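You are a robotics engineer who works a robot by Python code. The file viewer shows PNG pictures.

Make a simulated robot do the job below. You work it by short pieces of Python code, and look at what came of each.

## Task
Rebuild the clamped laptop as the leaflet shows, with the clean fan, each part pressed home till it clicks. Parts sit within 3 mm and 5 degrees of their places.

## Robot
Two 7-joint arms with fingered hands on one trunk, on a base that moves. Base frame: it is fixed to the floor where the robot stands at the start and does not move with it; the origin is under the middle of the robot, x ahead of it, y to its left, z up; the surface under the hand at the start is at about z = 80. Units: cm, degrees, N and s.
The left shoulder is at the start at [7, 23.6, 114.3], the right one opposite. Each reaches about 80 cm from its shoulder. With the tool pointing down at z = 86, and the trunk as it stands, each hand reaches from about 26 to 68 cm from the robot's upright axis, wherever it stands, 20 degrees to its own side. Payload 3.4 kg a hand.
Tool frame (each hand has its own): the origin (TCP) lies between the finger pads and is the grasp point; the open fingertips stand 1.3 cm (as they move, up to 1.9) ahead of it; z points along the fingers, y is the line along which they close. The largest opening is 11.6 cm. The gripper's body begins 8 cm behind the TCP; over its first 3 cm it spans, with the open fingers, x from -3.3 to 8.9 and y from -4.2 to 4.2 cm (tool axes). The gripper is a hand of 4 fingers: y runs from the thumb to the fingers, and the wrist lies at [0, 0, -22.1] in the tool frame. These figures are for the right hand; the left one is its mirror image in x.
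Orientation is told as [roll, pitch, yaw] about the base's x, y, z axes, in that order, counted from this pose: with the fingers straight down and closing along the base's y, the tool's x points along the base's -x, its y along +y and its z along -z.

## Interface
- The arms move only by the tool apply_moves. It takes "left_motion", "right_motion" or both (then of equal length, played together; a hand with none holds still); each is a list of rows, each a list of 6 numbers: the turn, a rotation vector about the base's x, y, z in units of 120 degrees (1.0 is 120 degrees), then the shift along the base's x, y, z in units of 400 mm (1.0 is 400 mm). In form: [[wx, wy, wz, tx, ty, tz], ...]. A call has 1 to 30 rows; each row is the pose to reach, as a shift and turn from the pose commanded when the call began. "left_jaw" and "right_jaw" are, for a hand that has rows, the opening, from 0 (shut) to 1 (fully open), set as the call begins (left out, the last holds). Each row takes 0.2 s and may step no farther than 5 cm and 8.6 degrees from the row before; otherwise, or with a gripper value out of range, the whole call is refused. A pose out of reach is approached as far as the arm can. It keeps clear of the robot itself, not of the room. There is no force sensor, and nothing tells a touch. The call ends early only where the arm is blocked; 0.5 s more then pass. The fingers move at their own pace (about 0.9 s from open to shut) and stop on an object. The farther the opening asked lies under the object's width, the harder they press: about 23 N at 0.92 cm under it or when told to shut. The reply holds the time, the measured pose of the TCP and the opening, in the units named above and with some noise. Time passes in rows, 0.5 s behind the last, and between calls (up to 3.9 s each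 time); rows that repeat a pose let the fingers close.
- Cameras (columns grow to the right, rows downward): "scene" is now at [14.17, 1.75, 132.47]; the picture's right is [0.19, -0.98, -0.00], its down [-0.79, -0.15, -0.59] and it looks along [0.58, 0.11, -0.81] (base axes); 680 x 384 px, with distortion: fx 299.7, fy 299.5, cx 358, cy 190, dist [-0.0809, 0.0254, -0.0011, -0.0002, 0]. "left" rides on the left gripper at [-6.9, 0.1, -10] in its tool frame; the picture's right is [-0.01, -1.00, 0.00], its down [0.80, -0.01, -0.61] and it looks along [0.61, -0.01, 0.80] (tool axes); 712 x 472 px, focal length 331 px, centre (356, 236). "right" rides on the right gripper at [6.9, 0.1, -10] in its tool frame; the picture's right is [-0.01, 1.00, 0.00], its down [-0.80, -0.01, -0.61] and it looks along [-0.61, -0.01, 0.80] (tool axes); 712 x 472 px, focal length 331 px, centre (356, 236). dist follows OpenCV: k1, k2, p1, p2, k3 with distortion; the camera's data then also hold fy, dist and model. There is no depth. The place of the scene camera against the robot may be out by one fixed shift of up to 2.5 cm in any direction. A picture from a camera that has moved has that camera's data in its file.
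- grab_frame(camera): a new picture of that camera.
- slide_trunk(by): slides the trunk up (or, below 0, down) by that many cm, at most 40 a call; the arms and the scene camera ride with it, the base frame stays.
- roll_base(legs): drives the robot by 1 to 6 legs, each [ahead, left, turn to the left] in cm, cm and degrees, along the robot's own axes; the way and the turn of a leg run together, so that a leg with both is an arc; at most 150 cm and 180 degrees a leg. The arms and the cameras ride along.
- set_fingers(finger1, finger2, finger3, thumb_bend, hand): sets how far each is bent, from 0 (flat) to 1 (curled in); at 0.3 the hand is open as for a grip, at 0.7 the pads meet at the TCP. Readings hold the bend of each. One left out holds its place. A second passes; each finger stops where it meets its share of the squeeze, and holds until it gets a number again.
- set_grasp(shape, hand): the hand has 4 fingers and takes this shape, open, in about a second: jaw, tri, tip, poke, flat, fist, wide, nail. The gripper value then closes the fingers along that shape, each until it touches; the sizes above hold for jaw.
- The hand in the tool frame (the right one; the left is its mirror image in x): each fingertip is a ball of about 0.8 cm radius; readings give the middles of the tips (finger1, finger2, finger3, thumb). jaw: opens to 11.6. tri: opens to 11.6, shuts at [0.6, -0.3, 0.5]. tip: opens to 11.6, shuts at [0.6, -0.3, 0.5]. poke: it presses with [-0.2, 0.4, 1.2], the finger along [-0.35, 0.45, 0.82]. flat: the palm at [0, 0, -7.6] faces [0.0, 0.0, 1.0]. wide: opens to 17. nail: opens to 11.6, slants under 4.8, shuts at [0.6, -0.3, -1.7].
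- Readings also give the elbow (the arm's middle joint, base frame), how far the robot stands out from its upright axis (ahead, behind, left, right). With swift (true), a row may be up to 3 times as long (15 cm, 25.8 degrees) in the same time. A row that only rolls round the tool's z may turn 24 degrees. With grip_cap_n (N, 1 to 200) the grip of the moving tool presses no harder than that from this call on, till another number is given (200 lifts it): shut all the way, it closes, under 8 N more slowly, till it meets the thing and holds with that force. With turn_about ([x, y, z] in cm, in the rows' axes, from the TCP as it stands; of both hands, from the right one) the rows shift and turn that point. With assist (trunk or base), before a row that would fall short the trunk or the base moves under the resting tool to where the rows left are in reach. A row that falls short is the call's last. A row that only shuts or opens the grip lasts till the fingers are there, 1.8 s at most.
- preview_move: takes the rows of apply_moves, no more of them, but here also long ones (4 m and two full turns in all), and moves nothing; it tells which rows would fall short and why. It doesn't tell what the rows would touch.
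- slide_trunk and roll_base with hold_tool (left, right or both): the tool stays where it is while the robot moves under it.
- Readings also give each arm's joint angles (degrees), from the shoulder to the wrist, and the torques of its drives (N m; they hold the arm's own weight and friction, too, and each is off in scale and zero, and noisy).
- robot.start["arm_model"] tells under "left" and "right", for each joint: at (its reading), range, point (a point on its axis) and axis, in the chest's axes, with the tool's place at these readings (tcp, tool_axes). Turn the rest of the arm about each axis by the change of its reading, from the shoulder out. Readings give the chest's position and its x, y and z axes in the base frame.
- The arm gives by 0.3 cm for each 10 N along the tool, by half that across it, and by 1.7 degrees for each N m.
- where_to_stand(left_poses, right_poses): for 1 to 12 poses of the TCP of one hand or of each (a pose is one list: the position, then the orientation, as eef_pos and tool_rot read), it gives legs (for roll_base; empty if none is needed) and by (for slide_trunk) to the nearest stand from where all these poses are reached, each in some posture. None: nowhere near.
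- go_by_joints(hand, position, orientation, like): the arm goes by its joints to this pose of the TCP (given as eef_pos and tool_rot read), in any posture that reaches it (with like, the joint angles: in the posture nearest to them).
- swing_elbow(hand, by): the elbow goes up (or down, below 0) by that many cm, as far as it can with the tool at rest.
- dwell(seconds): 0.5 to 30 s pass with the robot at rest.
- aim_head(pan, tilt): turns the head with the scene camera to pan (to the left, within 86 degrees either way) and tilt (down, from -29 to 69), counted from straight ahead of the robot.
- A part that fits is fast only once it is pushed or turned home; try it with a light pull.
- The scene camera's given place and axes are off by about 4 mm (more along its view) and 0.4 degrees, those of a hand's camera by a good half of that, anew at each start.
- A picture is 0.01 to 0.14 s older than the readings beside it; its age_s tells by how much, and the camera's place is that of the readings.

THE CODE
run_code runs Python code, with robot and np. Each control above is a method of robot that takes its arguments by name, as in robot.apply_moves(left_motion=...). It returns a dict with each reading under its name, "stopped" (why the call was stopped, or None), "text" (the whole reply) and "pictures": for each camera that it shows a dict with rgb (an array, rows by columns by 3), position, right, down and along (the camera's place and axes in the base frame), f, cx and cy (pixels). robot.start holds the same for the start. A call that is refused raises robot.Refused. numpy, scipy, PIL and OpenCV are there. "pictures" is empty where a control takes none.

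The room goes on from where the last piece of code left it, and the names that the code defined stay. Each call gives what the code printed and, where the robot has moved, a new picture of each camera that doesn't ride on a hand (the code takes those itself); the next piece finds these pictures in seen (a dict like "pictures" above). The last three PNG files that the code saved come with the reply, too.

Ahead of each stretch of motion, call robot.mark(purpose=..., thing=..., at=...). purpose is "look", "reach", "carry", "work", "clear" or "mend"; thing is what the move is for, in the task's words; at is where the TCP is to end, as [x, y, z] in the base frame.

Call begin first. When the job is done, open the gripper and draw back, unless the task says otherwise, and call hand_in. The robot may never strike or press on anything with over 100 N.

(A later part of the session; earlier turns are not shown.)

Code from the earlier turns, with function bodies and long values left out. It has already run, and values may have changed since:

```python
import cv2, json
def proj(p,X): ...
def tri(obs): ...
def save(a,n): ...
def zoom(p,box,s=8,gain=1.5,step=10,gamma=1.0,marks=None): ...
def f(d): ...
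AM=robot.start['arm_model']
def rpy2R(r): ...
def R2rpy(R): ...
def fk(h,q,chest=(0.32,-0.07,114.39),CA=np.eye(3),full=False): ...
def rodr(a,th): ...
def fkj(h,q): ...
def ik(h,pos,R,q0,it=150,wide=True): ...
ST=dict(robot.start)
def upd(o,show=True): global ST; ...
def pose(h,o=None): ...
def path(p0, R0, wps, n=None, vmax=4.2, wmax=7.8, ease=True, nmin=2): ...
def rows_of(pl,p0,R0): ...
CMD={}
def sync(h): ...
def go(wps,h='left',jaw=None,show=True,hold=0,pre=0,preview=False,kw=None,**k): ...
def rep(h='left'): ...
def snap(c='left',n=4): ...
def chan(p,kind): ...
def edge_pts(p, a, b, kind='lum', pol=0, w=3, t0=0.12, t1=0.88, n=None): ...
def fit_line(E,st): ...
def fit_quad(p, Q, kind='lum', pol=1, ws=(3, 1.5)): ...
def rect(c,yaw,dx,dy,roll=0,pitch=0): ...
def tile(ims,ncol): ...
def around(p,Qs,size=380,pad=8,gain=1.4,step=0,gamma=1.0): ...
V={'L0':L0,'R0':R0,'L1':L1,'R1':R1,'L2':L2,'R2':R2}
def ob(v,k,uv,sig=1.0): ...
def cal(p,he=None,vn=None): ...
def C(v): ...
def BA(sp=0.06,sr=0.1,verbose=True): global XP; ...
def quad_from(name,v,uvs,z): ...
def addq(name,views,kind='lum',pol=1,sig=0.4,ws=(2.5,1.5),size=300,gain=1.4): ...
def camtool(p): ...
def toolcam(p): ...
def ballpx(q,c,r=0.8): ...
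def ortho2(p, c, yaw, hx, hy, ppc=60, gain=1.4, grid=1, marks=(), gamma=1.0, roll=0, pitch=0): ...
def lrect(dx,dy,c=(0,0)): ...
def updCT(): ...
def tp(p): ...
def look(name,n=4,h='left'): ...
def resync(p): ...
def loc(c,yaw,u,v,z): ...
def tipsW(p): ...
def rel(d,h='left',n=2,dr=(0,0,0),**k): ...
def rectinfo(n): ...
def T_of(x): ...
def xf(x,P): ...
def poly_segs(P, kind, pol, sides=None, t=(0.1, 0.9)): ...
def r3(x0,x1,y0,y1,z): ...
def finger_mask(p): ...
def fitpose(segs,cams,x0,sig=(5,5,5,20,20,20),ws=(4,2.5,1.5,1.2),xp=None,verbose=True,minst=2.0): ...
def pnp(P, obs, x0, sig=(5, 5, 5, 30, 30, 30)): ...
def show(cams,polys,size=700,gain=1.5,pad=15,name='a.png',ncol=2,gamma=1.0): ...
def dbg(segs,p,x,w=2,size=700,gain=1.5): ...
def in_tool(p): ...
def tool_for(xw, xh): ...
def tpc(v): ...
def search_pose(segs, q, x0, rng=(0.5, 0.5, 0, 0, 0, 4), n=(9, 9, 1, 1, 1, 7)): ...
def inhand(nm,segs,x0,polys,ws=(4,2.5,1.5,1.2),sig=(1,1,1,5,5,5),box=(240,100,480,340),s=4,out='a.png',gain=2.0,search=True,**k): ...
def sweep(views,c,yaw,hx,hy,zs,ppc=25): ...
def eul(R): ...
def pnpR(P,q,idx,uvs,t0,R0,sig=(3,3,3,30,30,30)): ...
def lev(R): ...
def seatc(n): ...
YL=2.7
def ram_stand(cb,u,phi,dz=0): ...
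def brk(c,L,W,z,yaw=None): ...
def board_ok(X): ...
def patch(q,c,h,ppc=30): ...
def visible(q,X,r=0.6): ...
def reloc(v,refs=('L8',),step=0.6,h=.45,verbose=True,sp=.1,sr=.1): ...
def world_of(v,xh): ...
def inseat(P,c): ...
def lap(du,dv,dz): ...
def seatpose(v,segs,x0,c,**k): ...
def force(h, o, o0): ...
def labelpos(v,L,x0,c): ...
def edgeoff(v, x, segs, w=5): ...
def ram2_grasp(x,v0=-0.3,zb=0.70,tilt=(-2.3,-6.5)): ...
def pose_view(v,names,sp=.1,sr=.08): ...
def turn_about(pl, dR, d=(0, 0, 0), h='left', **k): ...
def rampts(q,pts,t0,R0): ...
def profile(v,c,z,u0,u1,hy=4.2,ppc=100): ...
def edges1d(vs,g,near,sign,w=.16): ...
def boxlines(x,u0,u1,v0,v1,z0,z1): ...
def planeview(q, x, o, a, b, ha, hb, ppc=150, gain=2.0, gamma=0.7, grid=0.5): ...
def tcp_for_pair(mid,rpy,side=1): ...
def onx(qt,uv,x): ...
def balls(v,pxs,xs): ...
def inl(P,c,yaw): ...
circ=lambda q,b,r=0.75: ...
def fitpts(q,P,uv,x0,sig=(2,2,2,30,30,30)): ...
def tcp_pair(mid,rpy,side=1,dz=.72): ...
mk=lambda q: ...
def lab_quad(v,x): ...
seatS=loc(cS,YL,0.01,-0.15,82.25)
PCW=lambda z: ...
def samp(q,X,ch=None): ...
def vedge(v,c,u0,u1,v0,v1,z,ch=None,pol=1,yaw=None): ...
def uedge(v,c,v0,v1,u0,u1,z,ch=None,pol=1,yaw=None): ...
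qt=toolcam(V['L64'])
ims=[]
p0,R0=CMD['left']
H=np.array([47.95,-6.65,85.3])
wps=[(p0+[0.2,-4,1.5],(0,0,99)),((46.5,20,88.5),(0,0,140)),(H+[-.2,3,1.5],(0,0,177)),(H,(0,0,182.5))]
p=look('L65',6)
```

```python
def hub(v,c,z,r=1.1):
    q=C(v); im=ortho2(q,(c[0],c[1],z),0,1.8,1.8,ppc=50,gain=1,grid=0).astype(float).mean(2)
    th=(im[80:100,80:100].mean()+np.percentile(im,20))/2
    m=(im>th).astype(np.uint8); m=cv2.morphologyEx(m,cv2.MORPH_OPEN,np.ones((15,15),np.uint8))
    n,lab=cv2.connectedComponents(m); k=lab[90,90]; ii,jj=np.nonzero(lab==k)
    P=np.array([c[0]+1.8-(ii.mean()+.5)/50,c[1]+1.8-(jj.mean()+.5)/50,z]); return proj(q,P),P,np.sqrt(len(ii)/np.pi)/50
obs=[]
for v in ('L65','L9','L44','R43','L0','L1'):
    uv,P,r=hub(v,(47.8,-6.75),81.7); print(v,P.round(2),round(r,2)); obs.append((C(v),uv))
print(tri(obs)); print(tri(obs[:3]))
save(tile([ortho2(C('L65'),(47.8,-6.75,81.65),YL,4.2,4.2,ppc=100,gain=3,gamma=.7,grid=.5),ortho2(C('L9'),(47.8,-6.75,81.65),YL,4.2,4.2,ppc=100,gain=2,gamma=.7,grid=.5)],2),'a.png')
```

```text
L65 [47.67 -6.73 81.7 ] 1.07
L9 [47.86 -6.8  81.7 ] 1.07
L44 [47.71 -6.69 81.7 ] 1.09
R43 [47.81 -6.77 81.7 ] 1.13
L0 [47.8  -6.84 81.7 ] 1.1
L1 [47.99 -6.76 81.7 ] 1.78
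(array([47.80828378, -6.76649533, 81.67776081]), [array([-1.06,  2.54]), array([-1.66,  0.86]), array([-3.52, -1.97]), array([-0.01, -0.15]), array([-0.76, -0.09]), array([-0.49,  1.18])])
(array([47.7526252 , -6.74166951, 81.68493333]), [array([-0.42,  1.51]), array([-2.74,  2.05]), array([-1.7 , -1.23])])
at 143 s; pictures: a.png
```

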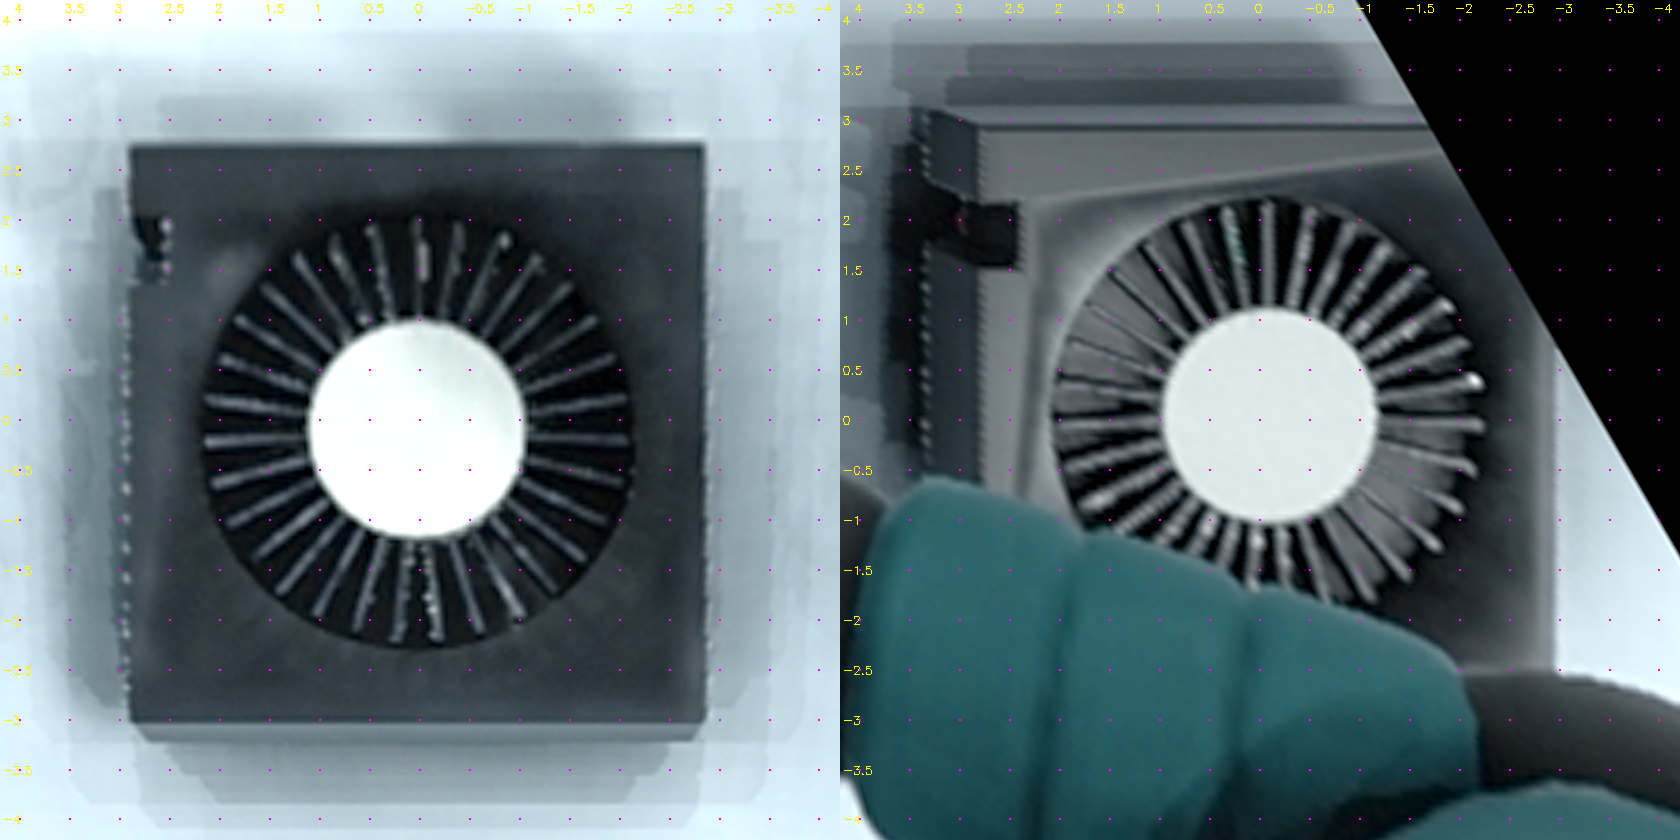

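```python
p0,R0=CMD['left']; r=R2rpy(R0); r[2]=182.5
t,R=tpc('L65'); d=np.array([47.68,-6.75,82.12])-t; print(d)
o0=dict(ST)
o=go([(p0+[d[0],d[1],-1.3],r,182),(p0+d,r)],n=5)
print(force('left',ST,o0))
p=look('L66',4)
save(zoom(p,(180,60,540,320),s=4,gain=2.2,step=20,gamma=.8),'a.png')
```

```text
[-0.18196921  0.21441305 -3.09662696]
t 144.6 stop None | pos [47.72, -6.48, 82.23] [-0.1, -0.2, -177.8] err [-0.05 -0.04  0.03] w 6.88 
   q [121.0, -1.4, -136.4, 106.0, -61.1, 41.8, 172.6] tau [8.82, 2.63, 3.72, -0.93, 0.17, -0.13, -0.28] 
   bend [0.46, 0.46, 0.46, 0.46] tips [[-1.95, 4.2, 0.43], [1.91, 4.19, 0.46], [1.8, -4.26, 0.5], [-1.78, -4.35, 0.55]]
[-0.2  0.4  1.7]
L66 cam-derived tcp [47.83 -6.58 82.38] [  -0.06   -0.12 -177.84] cmd [47.77 -6.44 82.2 ] [   0.     0.  -177.5]
at 145 s; pictures: scene, a.png
```

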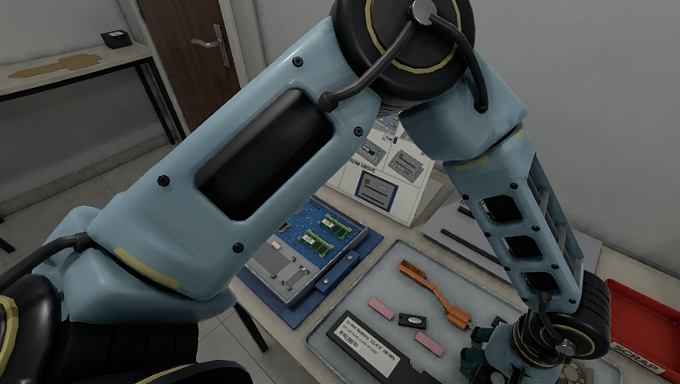

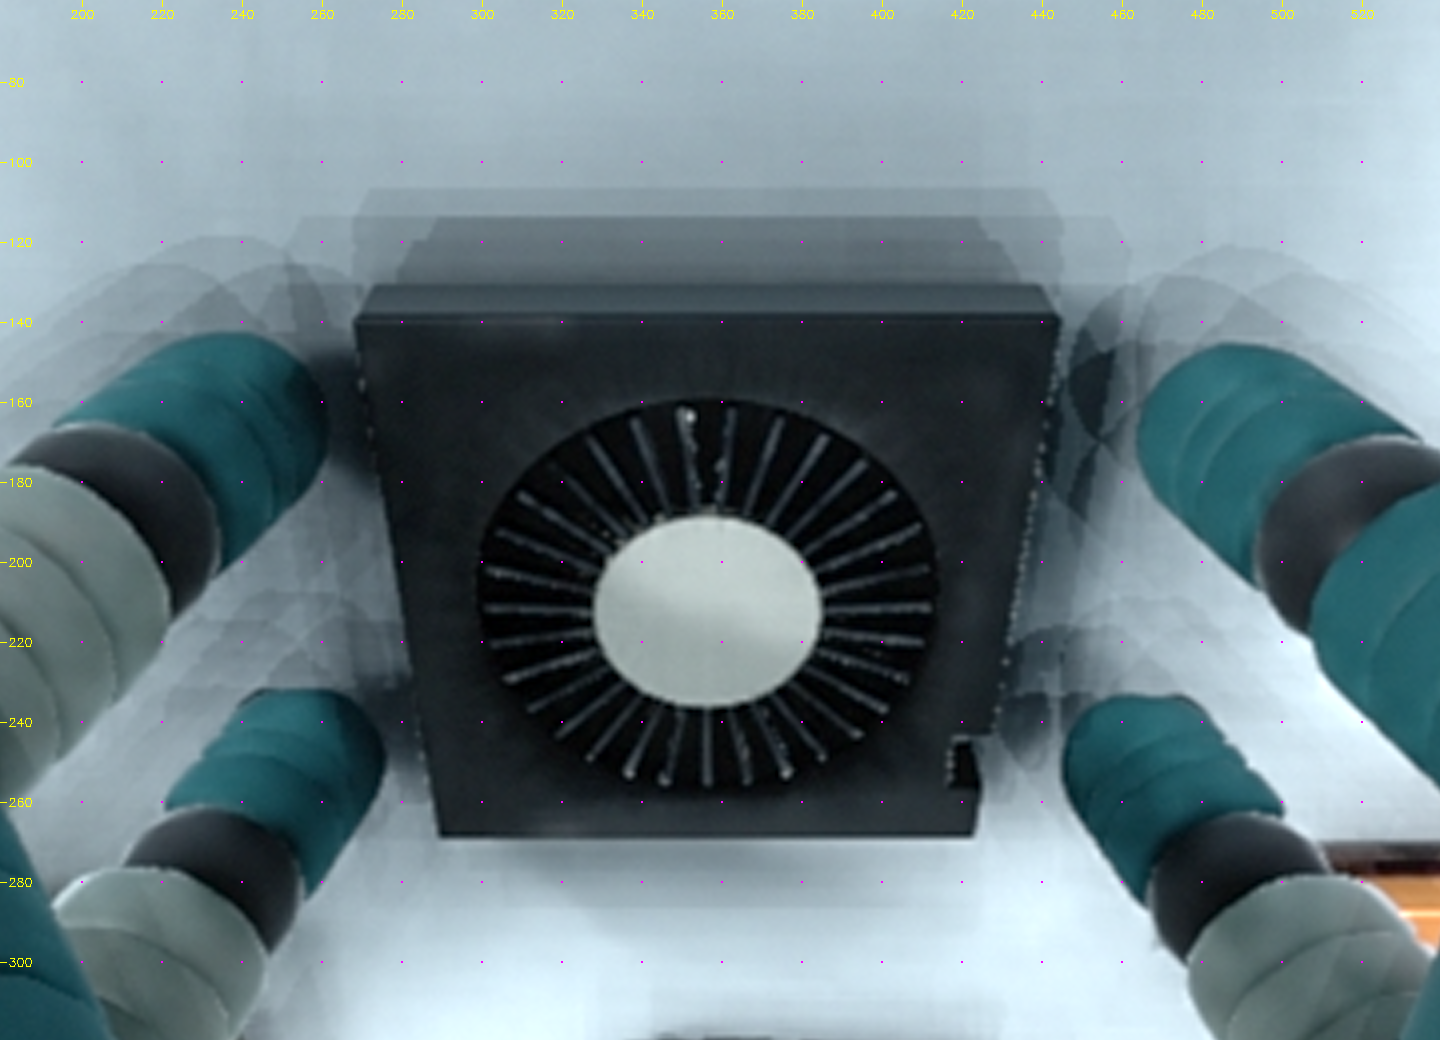

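```python
FS=2.89
FT=np.array([[FS,FS,0],[FS,-FS,0],[-FS,-FS,0],[-FS,FS,0]])
qi=in_tool(V['L66'])
xf0=fitpts(qi,np.vstack([FT,FT[:2]-[0,0,.8]]),[(268.2,139.2),(444.6,139.2),(423,268.7),(289.3,268.7),(273.5,130.6),(439,130.6)],[0,0,-.5,0,0,0],sig=(1,1,1,2,2,5))
print('world',world_of('L66',xf0).round(2))
```

```text
[-0.04  0.2  -0.73  0.09  0.04  0.49] rms 0.3
world [  47.87   -6.78   81.65    0.03   -0.08 -177.35]
at 145 s; pictures: none, as the robot has not moved
```

```python
p0,R0=CMD['left']; r=R2rpy(R0); r[2]=182.5
d=lev(R0)@np.array([-.04,.2,-.27])
o=go([(p0+d,r,182)],n=1,show=False)
robot.mark(purpose='carry',thing='clean fan',at=[48.9,55.9,83])
o=go([(p0+d,r,182)],n=1,hold=1,jaw=0,kw=dict(grip_cap_n=10))
look('L67',3)
o=go([(p0+d+[0,.3,3],r-[0,0,2],182)],n=4)
look('L68',4)
save(tile([zoom(V[v],(220,90,500,310),s=3,gain=2.2,step=20,gamma=.8) for v in ('L67','L68')],2),'a.png')
```

```text
t 146.9 stop None | pos [47.69, -6.76, 82.06] [-0.1, -0.2, -177.8] err [-0.13 -0.13  0.13] w 5.22 
   q [120.4, -1.9, -136.5, 105.3, -61.2, 41.6, 172.7] tau [9.34, 3.1, 3.98, -0.63, 0.16, -0.13, -0.22] 
   bend [0.52, 0.52, 0.54, 0.51] tips [[-1.89, 3.43, 0.47], [1.88, 3.32, 0.55], [1.93, -3.23, 0.35], [-1.92, -3.34, 0.45]]
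L67 cam-derived tcp [47.78 -6.64 81.94] [  -0.26   -0.12 -177.82] cmd [47.82 -6.63 81.93] [   0.     0.  -177.5]
t 148.2 stop None | pos [47.83, -6.47, 84.91] [-0.1, -0.2, -179.4] err [ 0.01 -0.14 -0.02] w 5.22 
   q [123.8, 1.2, -133.8, 107.2, -59.1, 45.1, 169.5] tau [9.62, 3.35, 4.43, -0.53, 0.22, -0.08, -0.31] 
   bend [0.52, 0.52, 0.54, 0.51] tips [[-1.89, 3.43, 0.47], [1.88, 3.32, 0.55], [1.93, -3.23, 0.35], [-1.92, -3.34, 0.45]]
L68 cam-derived tcp [47.95 -6.46 84.96] [  -0.06   -0.12 -179.48] cmd [47.82 -6.33 84.93] [   0.     0.  -179.5]
at 148 s; pictures: scene, a.png
```

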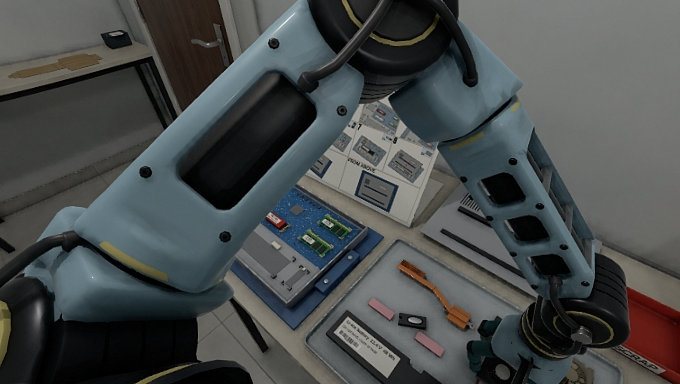

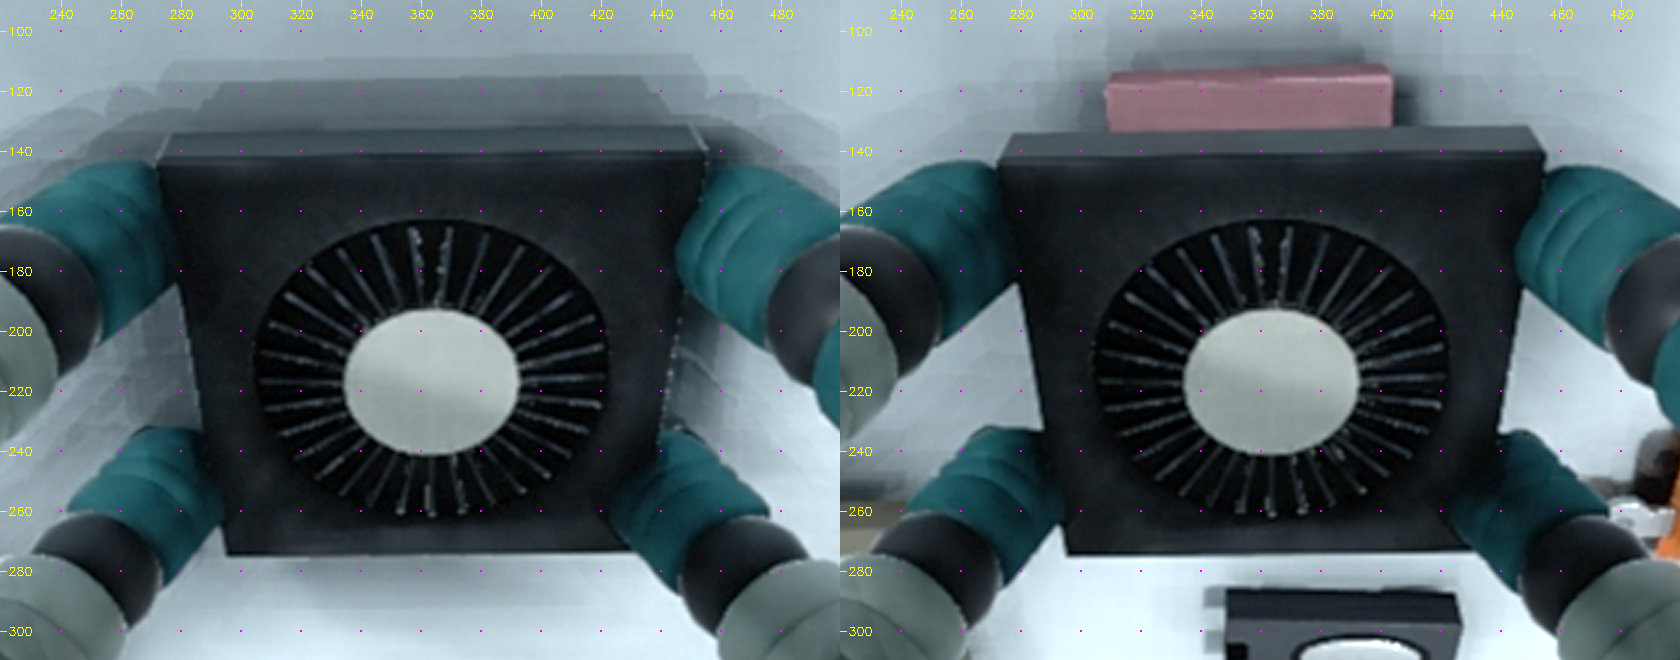

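```python
p0,R0=CMD['left']
H=np.array([49.0,53.0,89.3])
wps=[(p0+[0,4,2.2],(0,0,173),182),((48,24,89.5),(0,0,132)),(H,(0,0,92.7))]
robot.mark(purpose='carry',thing='clean fan',at=[48.9,55.9,83])
o=go(wps)
p=look('L69',6)
save(zoom(p,(0,0,712,472),s=2,gain=1.4,step=0),'a.png')
```

```text
t 152.5 stop None | pos [49.01, 52.86, 89.39] [-0.1, 0.0, 92.6] err [ 0.01 -0.14  0.09] w 5.18 
   q [116.4, 90.5, -120.0, 79.3, -89.6, 86.3, -8.7] tau [4.36, -5.26, 6.81, 1.59, 0.17, -0.12, -0.19] 
   bend [0.52, 0.53, 0.54, 0.51] tips [[-1.89, 3.43, 0.47], [1.93, 3.36, 0.42], [1.93, -3.23, 0.35], [-1.92, -3.34, 0.45]]
L69 cam-derived tcp [49.03 52.86 89.36] [-0.06 -0.09 92.64] cmd [49.  53.  89.3] [ 0.   0.  92.7]
at 152 s; pictures: scene, a.png
```

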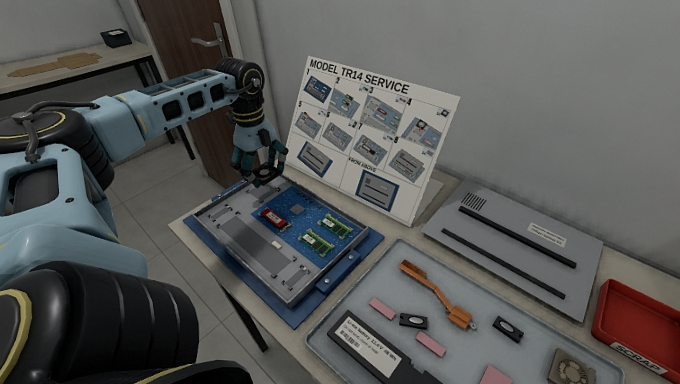

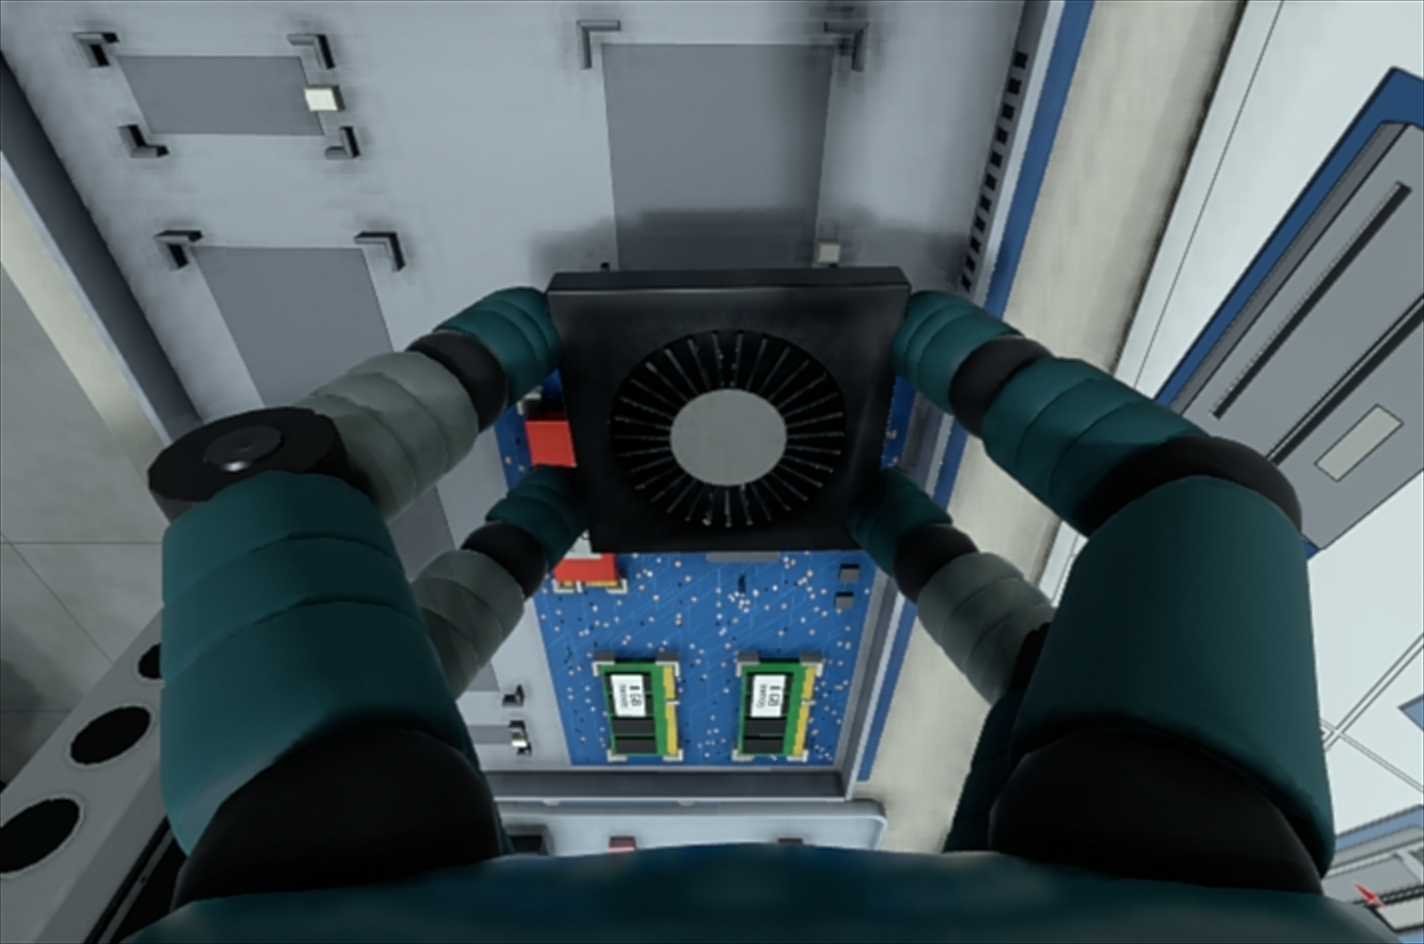

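```python
reloc('L69',refs=('L8','L21','L28','L64'))
print(tpc('L69')[0])
cF0=np.array([48.88,55.92])
ims=[ortho2(C(v),(cF0[0],cF0[1],81.55),YL,4,4,ppc=80,gain=1.4,grid=.5) for v in ('L69','L0')]
ims+=[ortho2(C(v),(37.5,55,81.55),YL,4,4,ppc=80,gain=1.4,grid=.5) for v in ('L69','L0')]
save(tile(ims,2),'a.png')
save(zoom(V['L69'],(260,120,470,290),s=7,gain=2.2,step=10,gamma=.8),'b.png')
```

```text
reloc L69 282 [ 0.065 -0.     0.045 -0.073 -0.035  0.02 ] sd [0.027 0.018 0.029 0.053 0.053 0.041] med px 0.09
[49.09818661 52.85029831 89.41153158]
at 152 s; pictures: a.png, b.png
```

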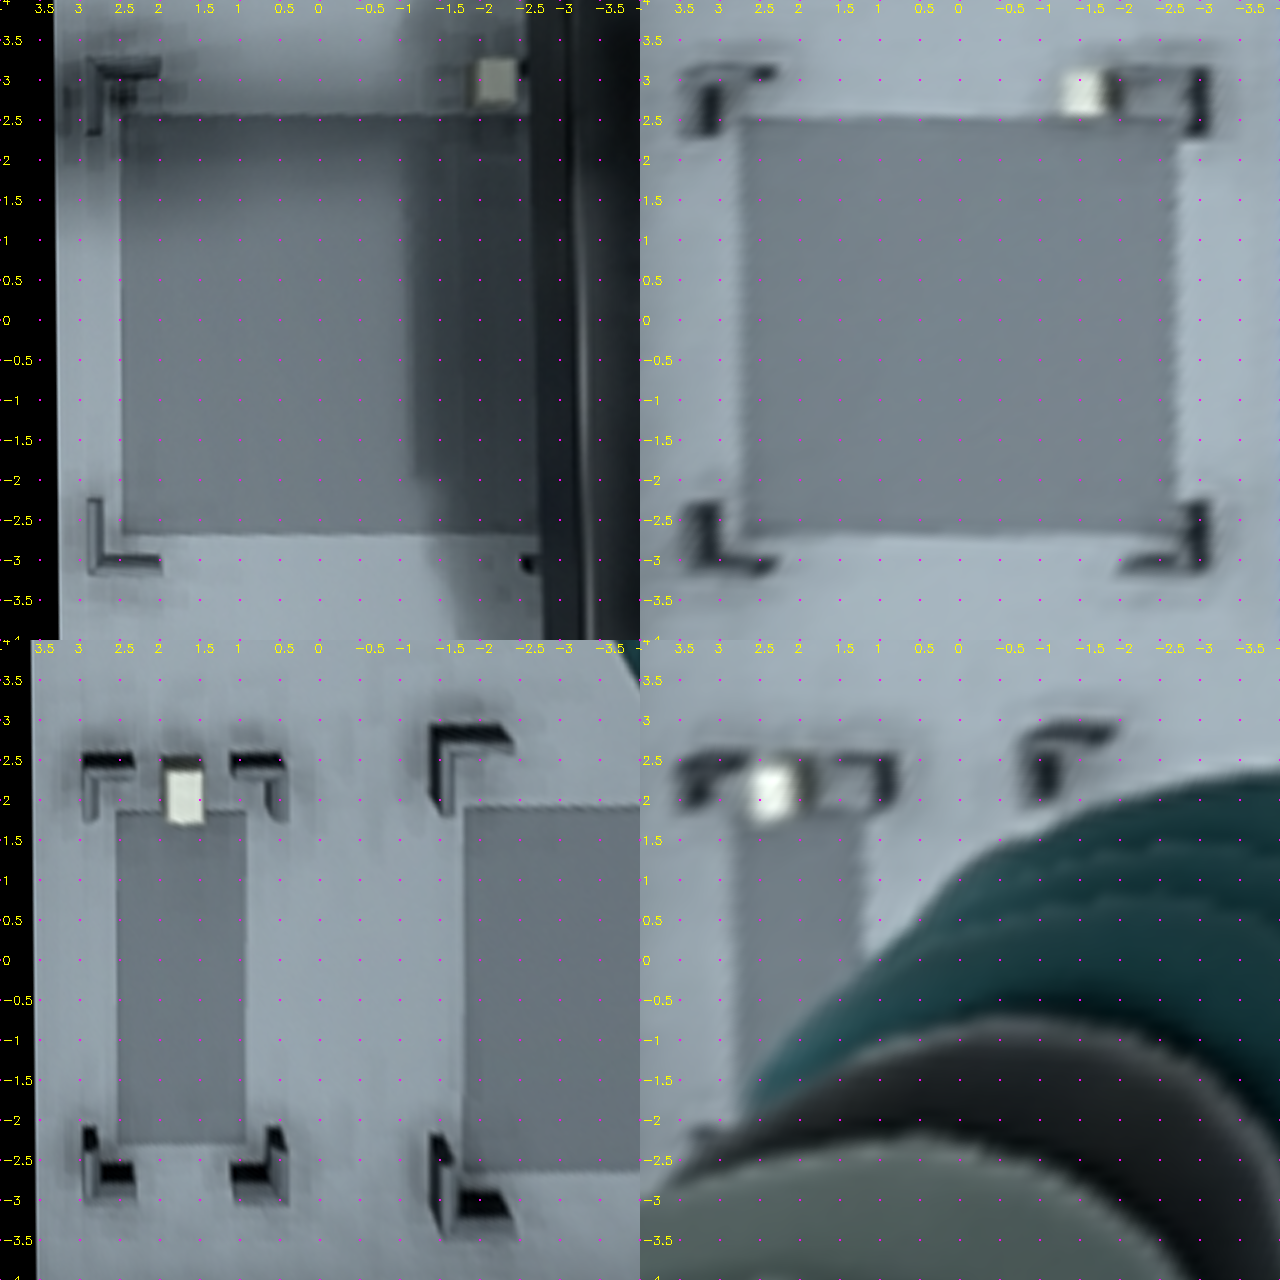

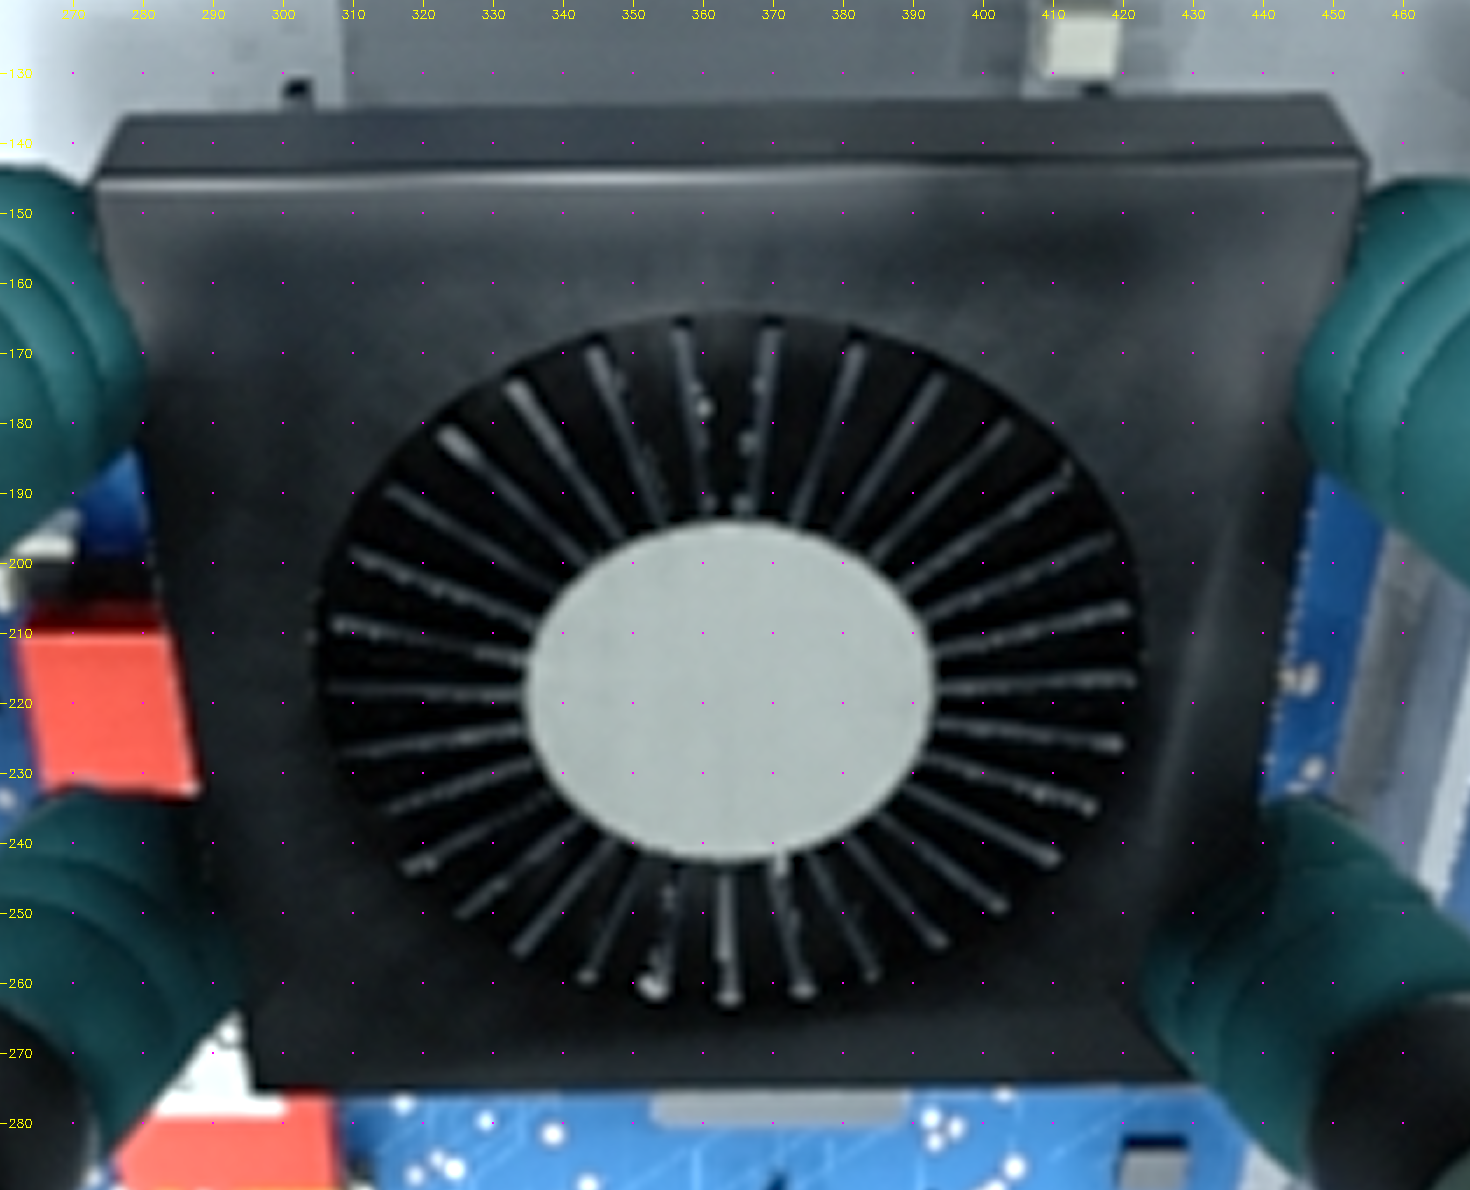

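```python
qi=in_tool(V['L69'])
xhF=fitpts(qi,[FT[0],FT[1],FT[3],FT[0]-[0,0,.8],FT[1]-[0,0,.8],[0,0,.04]],[(273,144.8),(455,142.2),(295.7,276),(277.6,136),(449,132.8),(364,218.6)],[0,0,-.5,0,0,0],sig=(1,1,1,2,2,5))
seatF=loc(cF0,YL,0.03,-0.21,82.62)
xhF2=xhF.copy(); 
Tp,rpp=tool_for(np.r_[seatF,0,0,YL+90],xhF2); print(Tp.round(2),rpp.round(2))
t,R=tpc('L69'); e=t-CMD['left'][0]; print('err',e.round(2))
tgt=Tp+[0,0,0.85]; e[1]=0.0
robot.mark(purpose='carry',thing='clean fan',at=[float(v) for v in Tp])
o=go([(tgt-e+[0,-.3,1.8],rpp),(tgt-e,rpp)],n=6)
p=look('L70',6); reloc('L70',refs=('L21','L28','L64','L69'))
w=world_of('L70',xhF); print(inl(w[:3],seatF,YL).round(2),w[3:].round(2))
save(zoom(p,(0,0,712,472),s=2,gain=1.6,step=0),'a.png')
save(zoom(p,(230,90,500,200),s=6,gain=2.2,step=10,gamma=.8),'b.png')
```

```text
[-0.02 -0.09 -0.32  0.54 -0.26  1.31] rms 0.29
[48.83 55.73 82.94] [-0.55  0.25 91.39]
err [ 0.1  -0.15  0.11]
t 154.2 stop None | pos [48.52, 55.57, 83.75] [-0.6, 0.2, 91.4] err [-0.21 -0.16  0.07] w 5.12 
   q [108.1, 86.9, -124.3, 70.3, -83.1, 74.5, -16.5] tau [4.7, -3.88, 5.64, 0.95, 0.11, -0.25, -0.21] 
   bend [0.52, 0.53, 0.54, 0.51] tips [[-1.89, 3.43, 0.47], [1.93, 3.36, 0.42], [1.93, -3.23, 0.35], [-1.92, -3.34, 0.45]]
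L70 cam-derived tcp [48.76 55.56 83.8 ] [-0.63  0.24 91.43] cmd [48.73 55.73 83.68] [-0.55  0.25 91.39]
reloc L70 374 [ 0.032 -0.022 -0.06  -0.024  0.067 -0.013] sd [0.014 0.01  0.019 0.036 0.038 0.025] med px 0.07
[[-0.06 -0.19 83.42]] [-0.01  0.01 92.73]
at 154 s; pictures: scene, a.png, b.png
```

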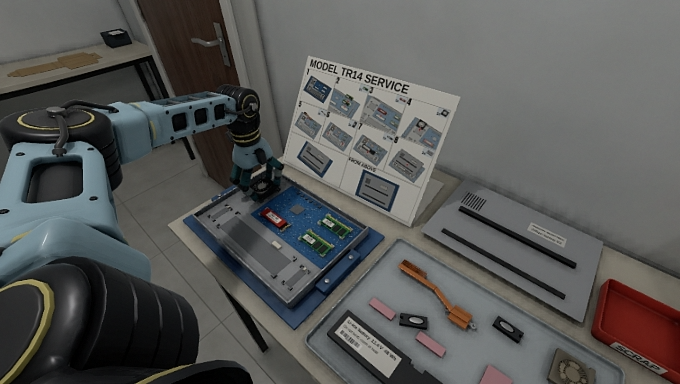

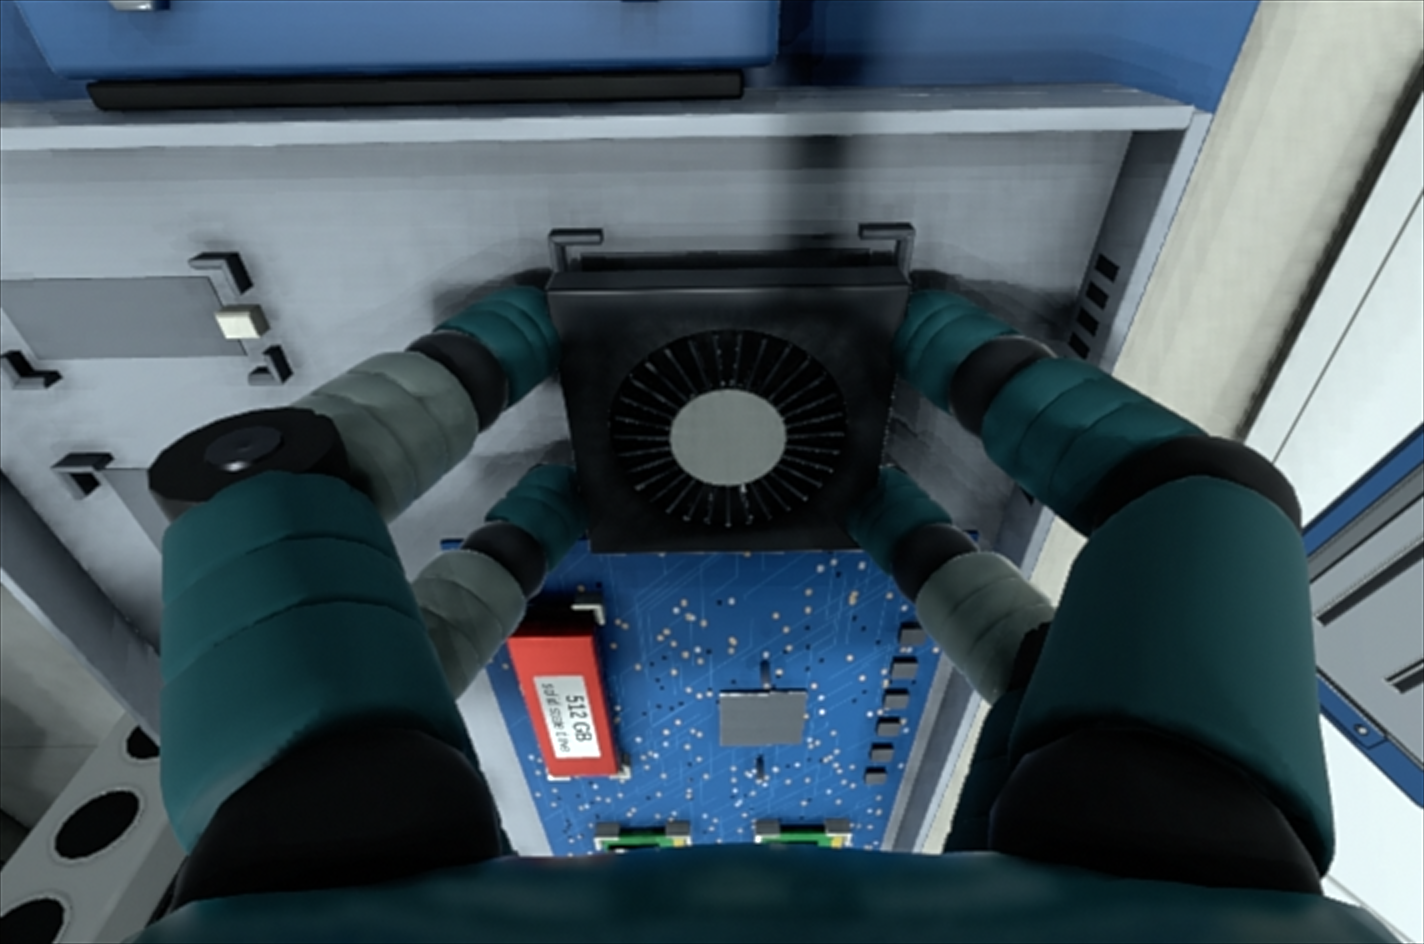

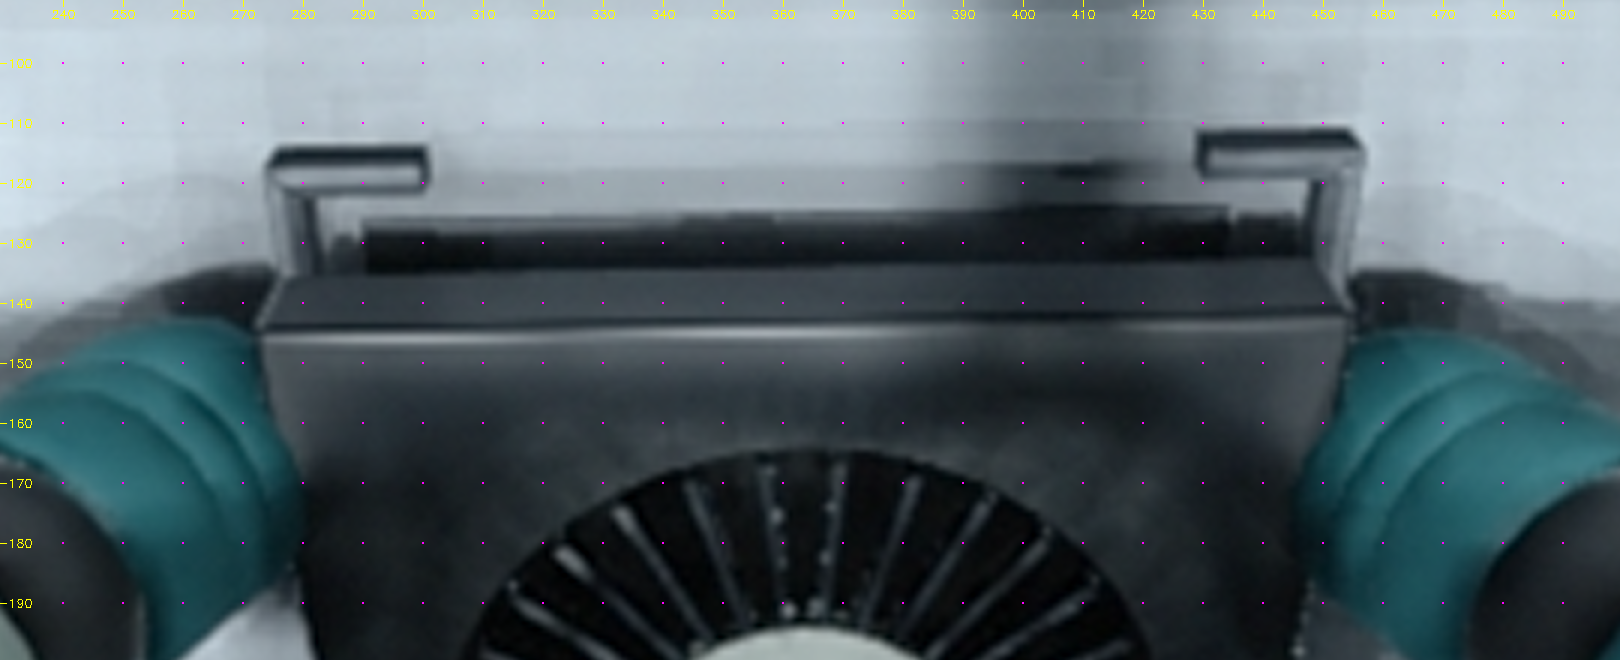

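```python
save(tile([zoom(V['L69'],(280,0,320,40),s=16,gain=1.8,step=5),zoom(V['L69'],(402,0,442,40),s=16,gain=2.4,step=5),zoom(V['L70'],(268,105,308,145),s=16,gain=1.8,step=5),zoom(V['L70'],(423,103,463,143),s=16,gain=1.8,step=5)],2),'a.png')
```

```text
at 154 s; pictures: a.png
```

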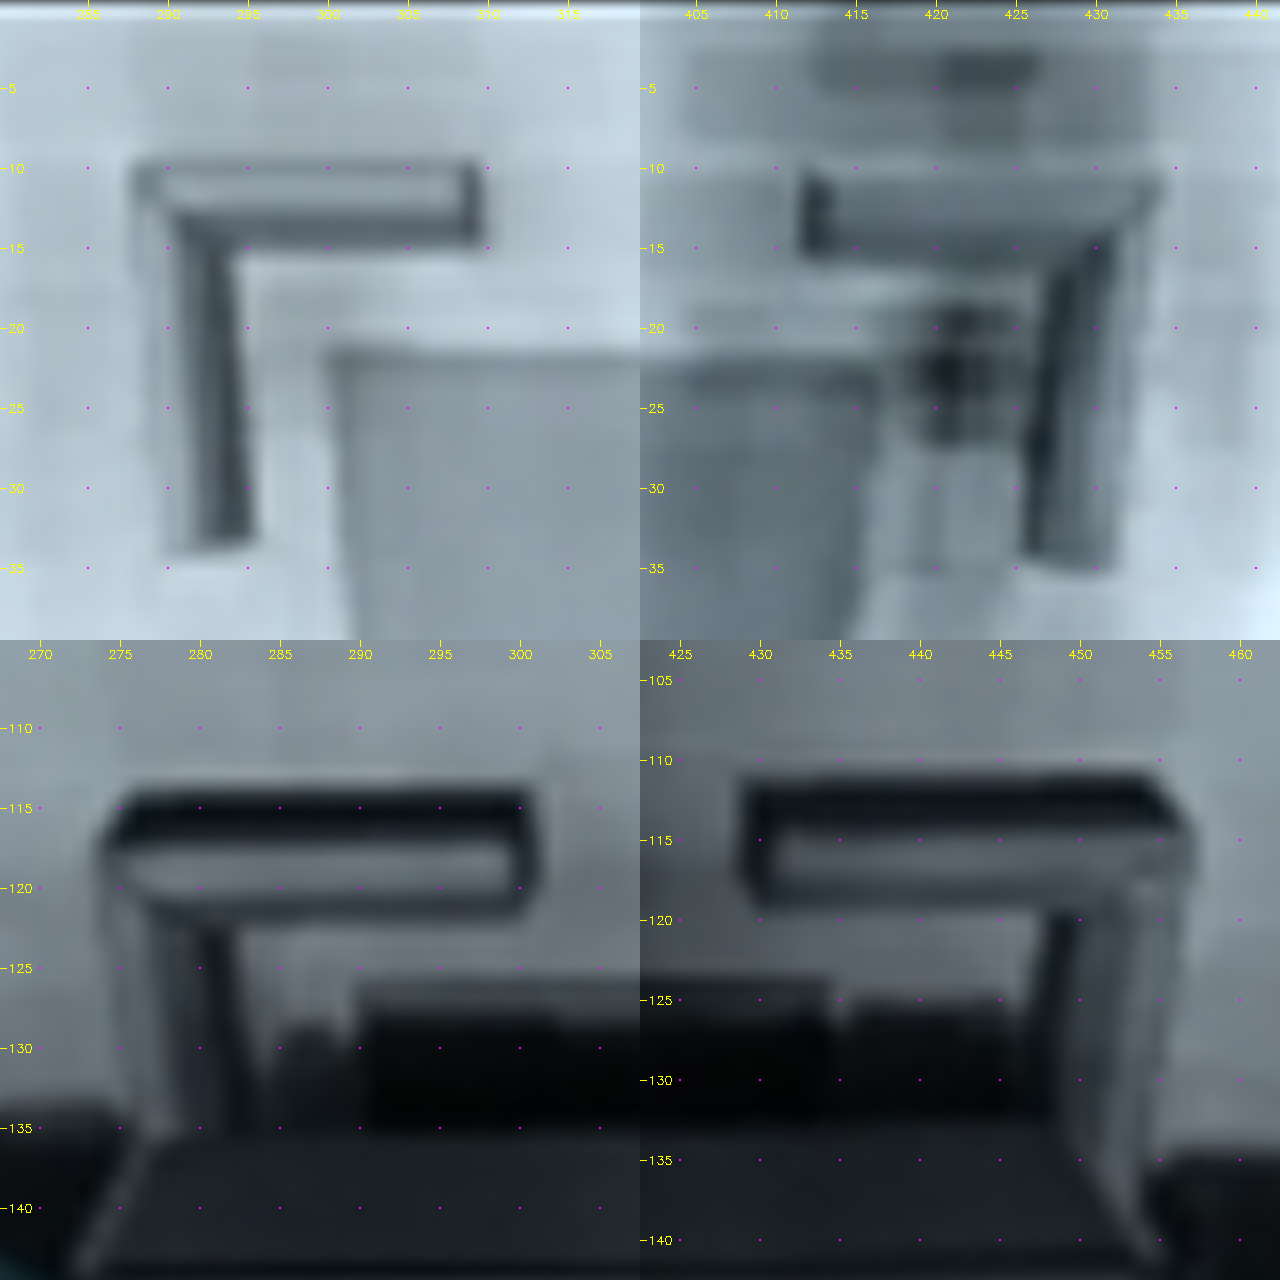

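```python
q9,q0=C('L69'),C('L70')
for nm,a,b in [('near top',(287.6,9.6),(273.5,117.3)),('far top',(434.1,10.6),(457.3,114.4)),('near in base',(294,15.5),(282,122.5)),('far in base',(426.5,16.4),(447.3,119.4)),('bed near',(299.8,21.3),(289.7,126)),('bed far',(416.8,21.8),(434.5,123.5))]:
    X,res=tri([(q9,np.array(a)),(q0,np.array(b))]); print(nm,inl(X,seatF,YL).round(3),np.round(res,1).tolist())
qi=in_tool(V['L70'])
xhF=fitpts(qi,[FT[0],FT[1],FT[3],FT[0]-[0,0,.8],FT[1]-[0,0,.8],[0,0,.04]],[(272.5,144.5),(455.3,142.0),(295.7,276.2),(277.2,135.6),(449,132.6),(364,218.6)],xhF,sig=(1,1,1,2,2,5))
w=world_of('L70',xhF); print(inl(xf(w,FT-[0,0,.8]),seatF,YL).round(2))
```

```text
near top [[-3.126  3.14  82.08 ]] [[0.2, 0.1], [-0.3, -0.0]]
far top [[ 3.136  3.167 82.184]] [[0.0, -0.0], [-0.0, 0.0]]
near in base [[-2.887  2.924 81.978]] [[0.2, 0.1], [-0.3, -0.0]]
far in base [[ 2.871  2.946 82.01 ]] [[0.0, -0.0], [-0.0, 0.0]]
bed near [[-2.698  2.69  81.666]] [[0.3, 0.1], [-0.3, -0.0]]
bed far [[ 2.509  2.725 81.758]] [[-0.0, 0.0], [0.1, -0.0]]
[ 0.   -0.09 -0.29  0.54 -0.27  1.33] rms 0.34
[[-2.95  2.71 82.65]
 [ 2.83  2.72 82.65]
 [ 2.83 -3.06 82.65]
 [-2.95 -3.07 82.65]]
at 154 s; pictures: none, as the robot has not moved
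```

```python
seatF=loc(seatF,YL,0.005,0.02,82.62)
d=lap(0.065,0.2,0)
p0,R0=CMD['left']; r=R2rpy(R0)
o0=dict(ST)
o=go([(p0+d+[0,0,-.05],r),(p0+d+[0,0,-.55],r)],n=4)
print(force('left',ST,o0))
p=look('L71',6); reloc('L71',refs=('L21','L64','L69','L70'))
w=world_of('L71',xhF); print(inl(xf(w,FT-[0,0,.8]),seatF,YL).round(2))
q=C('L71')
save(zoom(p,(230,90,500,300),s=6,gain=2.2,step=10,gamma=.8,marks=[proj(q,xf(w,FT)),proj(q,xf(w,FT-[0,0,.8]))]),'b.png')
```

```text
t 155.7 stop None | pos [48.62, 55.78, 83.33] [-0.7, 0.2, 91.5] err [-0.17 -0.15  0.2 ] w 5.18 
   q [107.1, 86.3, -124.6, 69.3, -82.0, 73.3, -17.2] tau [3.57, -2.77, 4.87, 1.35, 0.2, -0.17, -0.3] 
   bend [0.52, 0.53, 0.54, 0.51] tips [[-1.89, 3.43, 0.47], [1.93, 3.36, 0.42], [1.93, -3.23, 0.35], [-1.92, -3.34, 0.45]]
[0.7 0.3 3. ]
L71 cam-derived tcp [48.83 55.81 83.34] [-0.94  0.31 91.48] cmd [48.79 55.93 83.13] [-0.55  0.25 91.39]
reloc L71 530 [-0.001 -0.08  -0.063 -0.035  0.14  -0.011] sd [0.011 0.008 0.014 0.028 0.032 0.02 ] med px 0.07
[[-2.92  2.88 82.17]
 [ 2.86  2.89 82.2 ]
 [ 2.88 -2.89 82.21]
 [-2.9  -2.9  82.18]]
at 156 s; pictures: scene, b.png
```

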